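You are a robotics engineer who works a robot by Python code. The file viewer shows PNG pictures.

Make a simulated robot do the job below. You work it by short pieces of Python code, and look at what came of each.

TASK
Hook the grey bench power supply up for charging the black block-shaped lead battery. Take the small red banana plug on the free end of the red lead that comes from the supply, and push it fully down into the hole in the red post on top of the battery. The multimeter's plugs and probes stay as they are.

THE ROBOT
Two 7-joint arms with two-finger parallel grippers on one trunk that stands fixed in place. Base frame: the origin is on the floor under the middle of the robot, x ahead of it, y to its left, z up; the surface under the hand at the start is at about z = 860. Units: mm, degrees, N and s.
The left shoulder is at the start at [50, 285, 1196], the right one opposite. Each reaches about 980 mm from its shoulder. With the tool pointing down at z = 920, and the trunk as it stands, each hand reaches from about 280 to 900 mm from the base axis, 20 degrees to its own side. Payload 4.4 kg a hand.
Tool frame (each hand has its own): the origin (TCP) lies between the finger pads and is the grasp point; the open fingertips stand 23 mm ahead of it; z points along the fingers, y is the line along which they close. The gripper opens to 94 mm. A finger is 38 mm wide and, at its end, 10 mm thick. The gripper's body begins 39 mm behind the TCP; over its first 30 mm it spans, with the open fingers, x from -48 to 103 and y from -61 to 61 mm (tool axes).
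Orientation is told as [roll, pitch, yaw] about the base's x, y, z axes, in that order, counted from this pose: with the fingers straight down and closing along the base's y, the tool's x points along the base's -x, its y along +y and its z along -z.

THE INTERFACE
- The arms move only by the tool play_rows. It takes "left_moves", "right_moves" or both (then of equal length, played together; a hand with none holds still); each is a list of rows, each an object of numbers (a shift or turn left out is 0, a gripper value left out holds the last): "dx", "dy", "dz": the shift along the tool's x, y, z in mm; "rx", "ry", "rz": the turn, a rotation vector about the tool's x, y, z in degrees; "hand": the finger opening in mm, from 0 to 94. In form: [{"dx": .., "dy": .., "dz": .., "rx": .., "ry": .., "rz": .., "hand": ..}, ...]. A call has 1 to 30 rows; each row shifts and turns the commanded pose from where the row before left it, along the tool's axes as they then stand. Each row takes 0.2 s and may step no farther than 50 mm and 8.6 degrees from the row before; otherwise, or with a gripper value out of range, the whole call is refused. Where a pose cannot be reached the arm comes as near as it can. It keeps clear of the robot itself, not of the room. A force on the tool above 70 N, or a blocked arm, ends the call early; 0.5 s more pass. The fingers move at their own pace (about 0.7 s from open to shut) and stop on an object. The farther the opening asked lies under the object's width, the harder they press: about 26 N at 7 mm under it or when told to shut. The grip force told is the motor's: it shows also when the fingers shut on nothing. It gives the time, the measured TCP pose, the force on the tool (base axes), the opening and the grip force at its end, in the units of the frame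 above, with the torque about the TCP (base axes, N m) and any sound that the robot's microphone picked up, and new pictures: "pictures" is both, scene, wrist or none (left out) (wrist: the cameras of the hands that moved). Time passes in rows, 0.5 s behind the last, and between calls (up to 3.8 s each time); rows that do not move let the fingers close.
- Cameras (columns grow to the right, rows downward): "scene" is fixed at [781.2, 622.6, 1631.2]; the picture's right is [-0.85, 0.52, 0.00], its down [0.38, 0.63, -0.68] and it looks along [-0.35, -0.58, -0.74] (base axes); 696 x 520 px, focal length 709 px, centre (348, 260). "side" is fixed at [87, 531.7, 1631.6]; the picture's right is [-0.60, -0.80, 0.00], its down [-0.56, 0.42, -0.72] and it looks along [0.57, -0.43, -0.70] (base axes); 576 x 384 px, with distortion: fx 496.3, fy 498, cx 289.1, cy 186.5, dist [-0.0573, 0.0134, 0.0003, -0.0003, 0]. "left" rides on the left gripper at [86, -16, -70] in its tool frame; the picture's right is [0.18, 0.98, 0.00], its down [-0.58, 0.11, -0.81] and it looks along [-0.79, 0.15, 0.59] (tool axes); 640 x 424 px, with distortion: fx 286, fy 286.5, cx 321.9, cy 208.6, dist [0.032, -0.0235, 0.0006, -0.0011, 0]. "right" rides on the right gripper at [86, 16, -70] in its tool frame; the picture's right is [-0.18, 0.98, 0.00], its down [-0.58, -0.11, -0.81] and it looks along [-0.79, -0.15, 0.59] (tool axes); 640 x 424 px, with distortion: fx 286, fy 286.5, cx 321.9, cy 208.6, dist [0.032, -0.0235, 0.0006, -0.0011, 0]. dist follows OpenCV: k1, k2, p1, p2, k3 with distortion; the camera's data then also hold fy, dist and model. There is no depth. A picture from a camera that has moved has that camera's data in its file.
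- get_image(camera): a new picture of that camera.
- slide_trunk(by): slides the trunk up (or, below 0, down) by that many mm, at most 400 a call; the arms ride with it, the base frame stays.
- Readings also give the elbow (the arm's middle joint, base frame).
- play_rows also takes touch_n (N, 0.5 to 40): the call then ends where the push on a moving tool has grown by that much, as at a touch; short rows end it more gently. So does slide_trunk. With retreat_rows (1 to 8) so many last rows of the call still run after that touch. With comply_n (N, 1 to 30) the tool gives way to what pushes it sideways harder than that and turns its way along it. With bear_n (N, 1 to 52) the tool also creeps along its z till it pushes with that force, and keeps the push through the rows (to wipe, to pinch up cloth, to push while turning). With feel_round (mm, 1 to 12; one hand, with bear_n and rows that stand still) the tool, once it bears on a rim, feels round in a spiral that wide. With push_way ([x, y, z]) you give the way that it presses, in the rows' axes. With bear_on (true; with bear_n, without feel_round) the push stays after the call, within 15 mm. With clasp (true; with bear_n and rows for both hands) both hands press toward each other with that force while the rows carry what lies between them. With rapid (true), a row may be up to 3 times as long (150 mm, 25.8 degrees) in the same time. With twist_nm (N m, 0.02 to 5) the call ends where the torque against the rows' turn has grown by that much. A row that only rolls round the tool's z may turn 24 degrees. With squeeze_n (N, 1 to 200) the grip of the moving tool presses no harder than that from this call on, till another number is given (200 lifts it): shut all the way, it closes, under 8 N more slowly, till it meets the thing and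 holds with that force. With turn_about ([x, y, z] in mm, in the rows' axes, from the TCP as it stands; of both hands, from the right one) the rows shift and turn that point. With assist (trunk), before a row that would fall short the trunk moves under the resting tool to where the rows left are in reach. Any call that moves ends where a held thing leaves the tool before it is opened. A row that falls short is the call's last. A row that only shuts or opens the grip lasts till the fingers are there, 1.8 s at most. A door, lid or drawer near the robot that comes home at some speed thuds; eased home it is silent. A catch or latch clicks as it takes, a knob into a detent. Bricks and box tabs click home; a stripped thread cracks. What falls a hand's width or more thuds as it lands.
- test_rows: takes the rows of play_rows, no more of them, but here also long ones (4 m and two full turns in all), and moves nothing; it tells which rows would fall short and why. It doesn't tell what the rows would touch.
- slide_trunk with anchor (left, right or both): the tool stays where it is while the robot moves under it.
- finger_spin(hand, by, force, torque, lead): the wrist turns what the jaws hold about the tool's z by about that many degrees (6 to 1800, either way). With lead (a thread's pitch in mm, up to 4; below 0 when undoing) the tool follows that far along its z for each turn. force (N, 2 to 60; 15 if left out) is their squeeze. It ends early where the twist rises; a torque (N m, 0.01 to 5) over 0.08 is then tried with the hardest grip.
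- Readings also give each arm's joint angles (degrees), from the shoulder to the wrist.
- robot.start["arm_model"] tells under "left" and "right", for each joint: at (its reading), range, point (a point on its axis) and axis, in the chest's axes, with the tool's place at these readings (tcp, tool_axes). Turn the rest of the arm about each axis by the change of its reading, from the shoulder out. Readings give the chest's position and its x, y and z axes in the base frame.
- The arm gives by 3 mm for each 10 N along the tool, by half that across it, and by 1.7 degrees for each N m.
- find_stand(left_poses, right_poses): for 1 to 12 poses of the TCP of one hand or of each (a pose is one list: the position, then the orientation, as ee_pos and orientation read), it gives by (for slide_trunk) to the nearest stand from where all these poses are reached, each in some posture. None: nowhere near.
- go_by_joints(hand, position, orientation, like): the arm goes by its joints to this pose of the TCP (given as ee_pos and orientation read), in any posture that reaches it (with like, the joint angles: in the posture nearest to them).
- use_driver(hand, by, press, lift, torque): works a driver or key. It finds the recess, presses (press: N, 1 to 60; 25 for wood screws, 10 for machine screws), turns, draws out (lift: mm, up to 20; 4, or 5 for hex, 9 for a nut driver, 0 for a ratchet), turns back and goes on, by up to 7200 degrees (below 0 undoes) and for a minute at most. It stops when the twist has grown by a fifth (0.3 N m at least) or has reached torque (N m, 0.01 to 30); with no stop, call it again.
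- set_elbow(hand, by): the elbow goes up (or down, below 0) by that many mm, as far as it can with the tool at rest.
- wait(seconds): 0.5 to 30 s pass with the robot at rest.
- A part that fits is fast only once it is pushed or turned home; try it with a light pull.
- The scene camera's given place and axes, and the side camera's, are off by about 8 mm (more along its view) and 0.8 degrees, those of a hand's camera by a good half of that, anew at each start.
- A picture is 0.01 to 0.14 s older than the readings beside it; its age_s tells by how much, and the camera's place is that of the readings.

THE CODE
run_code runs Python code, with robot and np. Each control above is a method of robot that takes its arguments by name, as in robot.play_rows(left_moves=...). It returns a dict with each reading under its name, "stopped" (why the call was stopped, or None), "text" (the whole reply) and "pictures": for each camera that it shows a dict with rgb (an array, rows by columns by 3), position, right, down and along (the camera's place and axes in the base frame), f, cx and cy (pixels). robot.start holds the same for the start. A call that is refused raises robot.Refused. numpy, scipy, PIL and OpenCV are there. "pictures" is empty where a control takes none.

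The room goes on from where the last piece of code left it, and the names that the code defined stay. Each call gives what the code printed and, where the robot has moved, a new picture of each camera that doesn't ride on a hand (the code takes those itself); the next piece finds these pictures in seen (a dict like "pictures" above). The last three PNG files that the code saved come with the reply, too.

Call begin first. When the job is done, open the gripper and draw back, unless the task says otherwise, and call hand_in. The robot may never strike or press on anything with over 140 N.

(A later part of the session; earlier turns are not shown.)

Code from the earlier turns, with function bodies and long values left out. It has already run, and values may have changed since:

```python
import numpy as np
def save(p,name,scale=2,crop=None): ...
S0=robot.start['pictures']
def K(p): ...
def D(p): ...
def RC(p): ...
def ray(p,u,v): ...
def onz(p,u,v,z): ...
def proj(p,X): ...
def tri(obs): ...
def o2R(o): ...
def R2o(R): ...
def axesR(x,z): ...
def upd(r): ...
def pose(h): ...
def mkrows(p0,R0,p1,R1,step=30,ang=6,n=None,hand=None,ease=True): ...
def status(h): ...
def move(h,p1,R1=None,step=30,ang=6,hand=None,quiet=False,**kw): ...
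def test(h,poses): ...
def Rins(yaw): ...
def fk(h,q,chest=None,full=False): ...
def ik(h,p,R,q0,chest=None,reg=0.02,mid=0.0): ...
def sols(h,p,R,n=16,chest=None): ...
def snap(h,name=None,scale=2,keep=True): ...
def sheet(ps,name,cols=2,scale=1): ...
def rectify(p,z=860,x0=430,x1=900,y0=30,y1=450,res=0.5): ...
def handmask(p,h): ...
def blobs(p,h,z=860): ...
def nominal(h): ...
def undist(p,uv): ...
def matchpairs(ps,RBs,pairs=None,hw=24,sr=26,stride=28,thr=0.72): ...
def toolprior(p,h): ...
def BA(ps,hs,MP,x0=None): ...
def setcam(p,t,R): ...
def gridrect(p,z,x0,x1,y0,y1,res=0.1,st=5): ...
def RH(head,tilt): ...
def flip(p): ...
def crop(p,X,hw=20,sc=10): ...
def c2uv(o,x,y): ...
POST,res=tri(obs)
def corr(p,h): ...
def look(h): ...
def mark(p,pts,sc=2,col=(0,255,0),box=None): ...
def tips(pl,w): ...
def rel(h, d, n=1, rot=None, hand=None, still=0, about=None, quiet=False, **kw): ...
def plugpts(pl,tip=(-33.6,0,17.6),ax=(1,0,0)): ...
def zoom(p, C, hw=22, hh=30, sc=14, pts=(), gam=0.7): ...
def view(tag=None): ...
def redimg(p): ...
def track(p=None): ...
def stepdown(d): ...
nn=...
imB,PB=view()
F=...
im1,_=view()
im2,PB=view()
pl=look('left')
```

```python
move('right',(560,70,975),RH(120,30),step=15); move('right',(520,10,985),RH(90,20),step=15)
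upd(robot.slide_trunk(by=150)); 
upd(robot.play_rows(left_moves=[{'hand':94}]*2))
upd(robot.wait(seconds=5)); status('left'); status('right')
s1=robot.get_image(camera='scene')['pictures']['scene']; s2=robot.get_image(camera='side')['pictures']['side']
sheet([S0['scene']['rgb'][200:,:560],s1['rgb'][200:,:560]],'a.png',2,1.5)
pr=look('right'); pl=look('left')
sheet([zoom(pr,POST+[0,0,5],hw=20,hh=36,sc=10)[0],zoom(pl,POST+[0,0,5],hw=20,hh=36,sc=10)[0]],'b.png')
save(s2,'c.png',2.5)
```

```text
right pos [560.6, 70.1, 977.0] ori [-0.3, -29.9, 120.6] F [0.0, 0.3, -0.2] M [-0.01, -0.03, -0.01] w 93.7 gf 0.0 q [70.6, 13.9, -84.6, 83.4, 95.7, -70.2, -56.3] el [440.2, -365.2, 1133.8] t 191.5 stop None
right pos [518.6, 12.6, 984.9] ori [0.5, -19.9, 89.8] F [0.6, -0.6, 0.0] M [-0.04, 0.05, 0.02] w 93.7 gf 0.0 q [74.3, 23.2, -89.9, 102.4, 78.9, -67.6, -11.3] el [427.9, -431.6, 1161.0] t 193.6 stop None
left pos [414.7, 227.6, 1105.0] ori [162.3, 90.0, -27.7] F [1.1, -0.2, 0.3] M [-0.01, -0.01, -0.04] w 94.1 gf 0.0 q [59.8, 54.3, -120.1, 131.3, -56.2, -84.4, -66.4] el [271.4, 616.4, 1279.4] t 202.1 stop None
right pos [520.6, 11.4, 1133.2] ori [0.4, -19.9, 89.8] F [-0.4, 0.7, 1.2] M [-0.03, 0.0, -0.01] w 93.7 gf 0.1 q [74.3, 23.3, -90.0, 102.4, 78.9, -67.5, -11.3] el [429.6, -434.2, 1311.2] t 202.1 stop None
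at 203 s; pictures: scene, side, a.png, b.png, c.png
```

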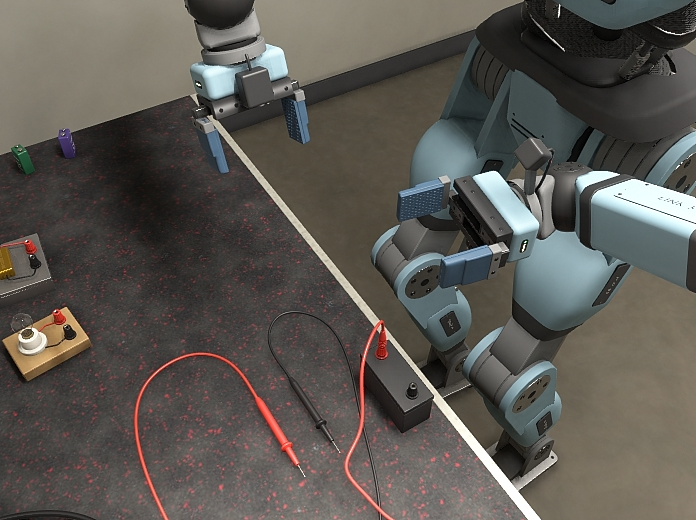

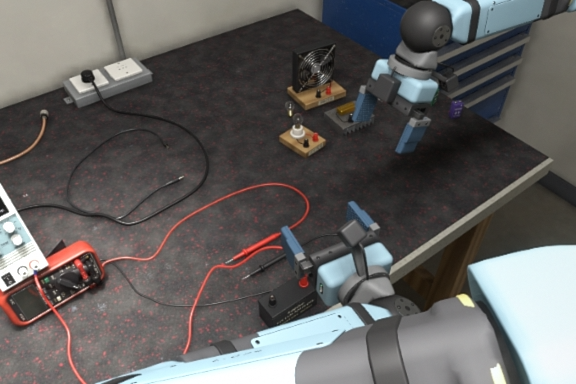

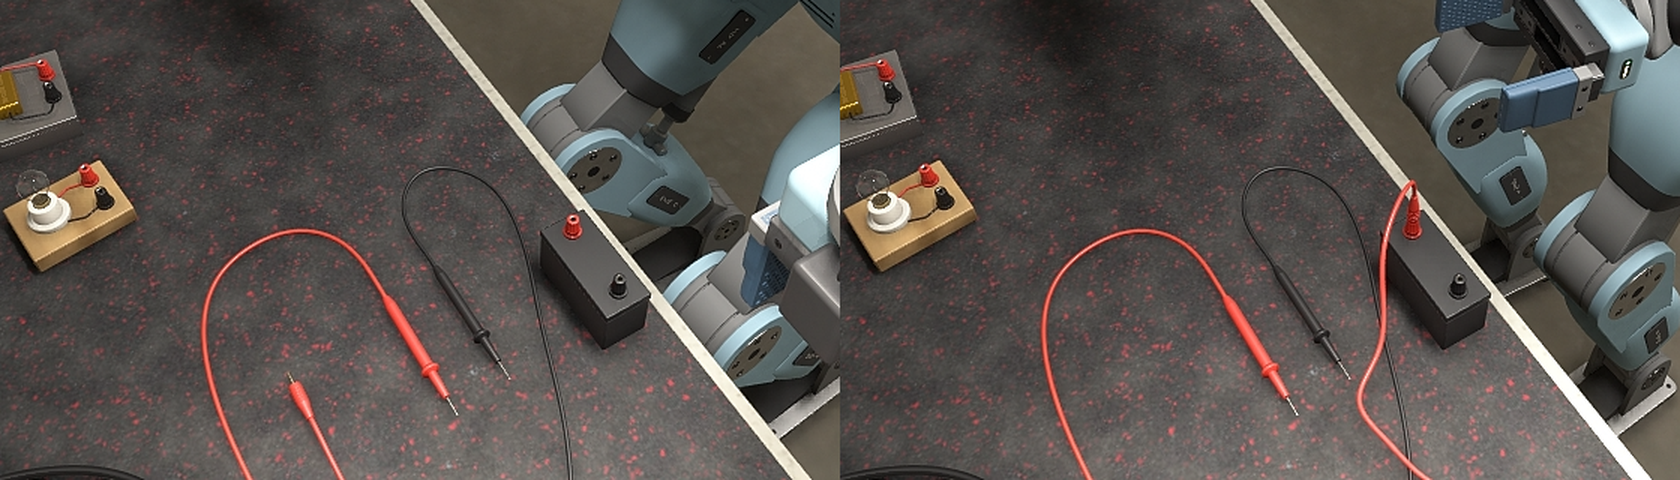

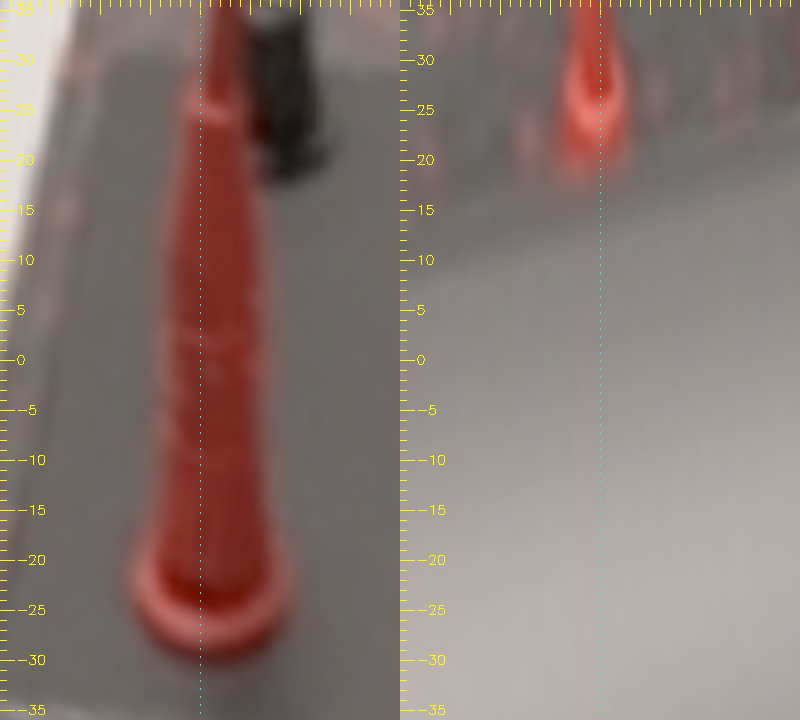

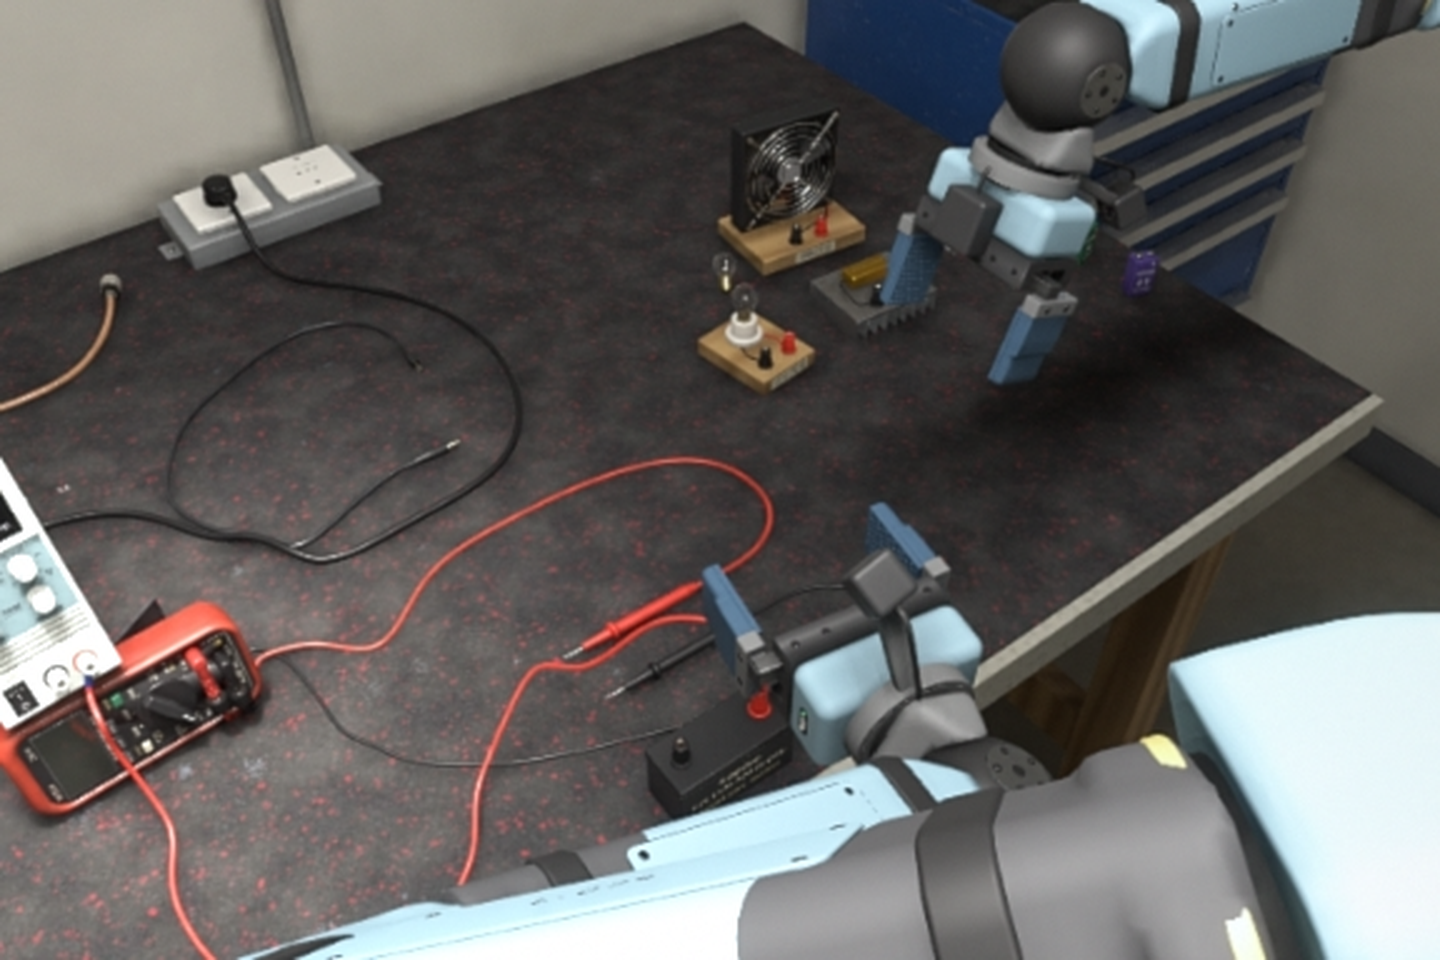

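Request:
hand_in()

```text
Handed in.
```

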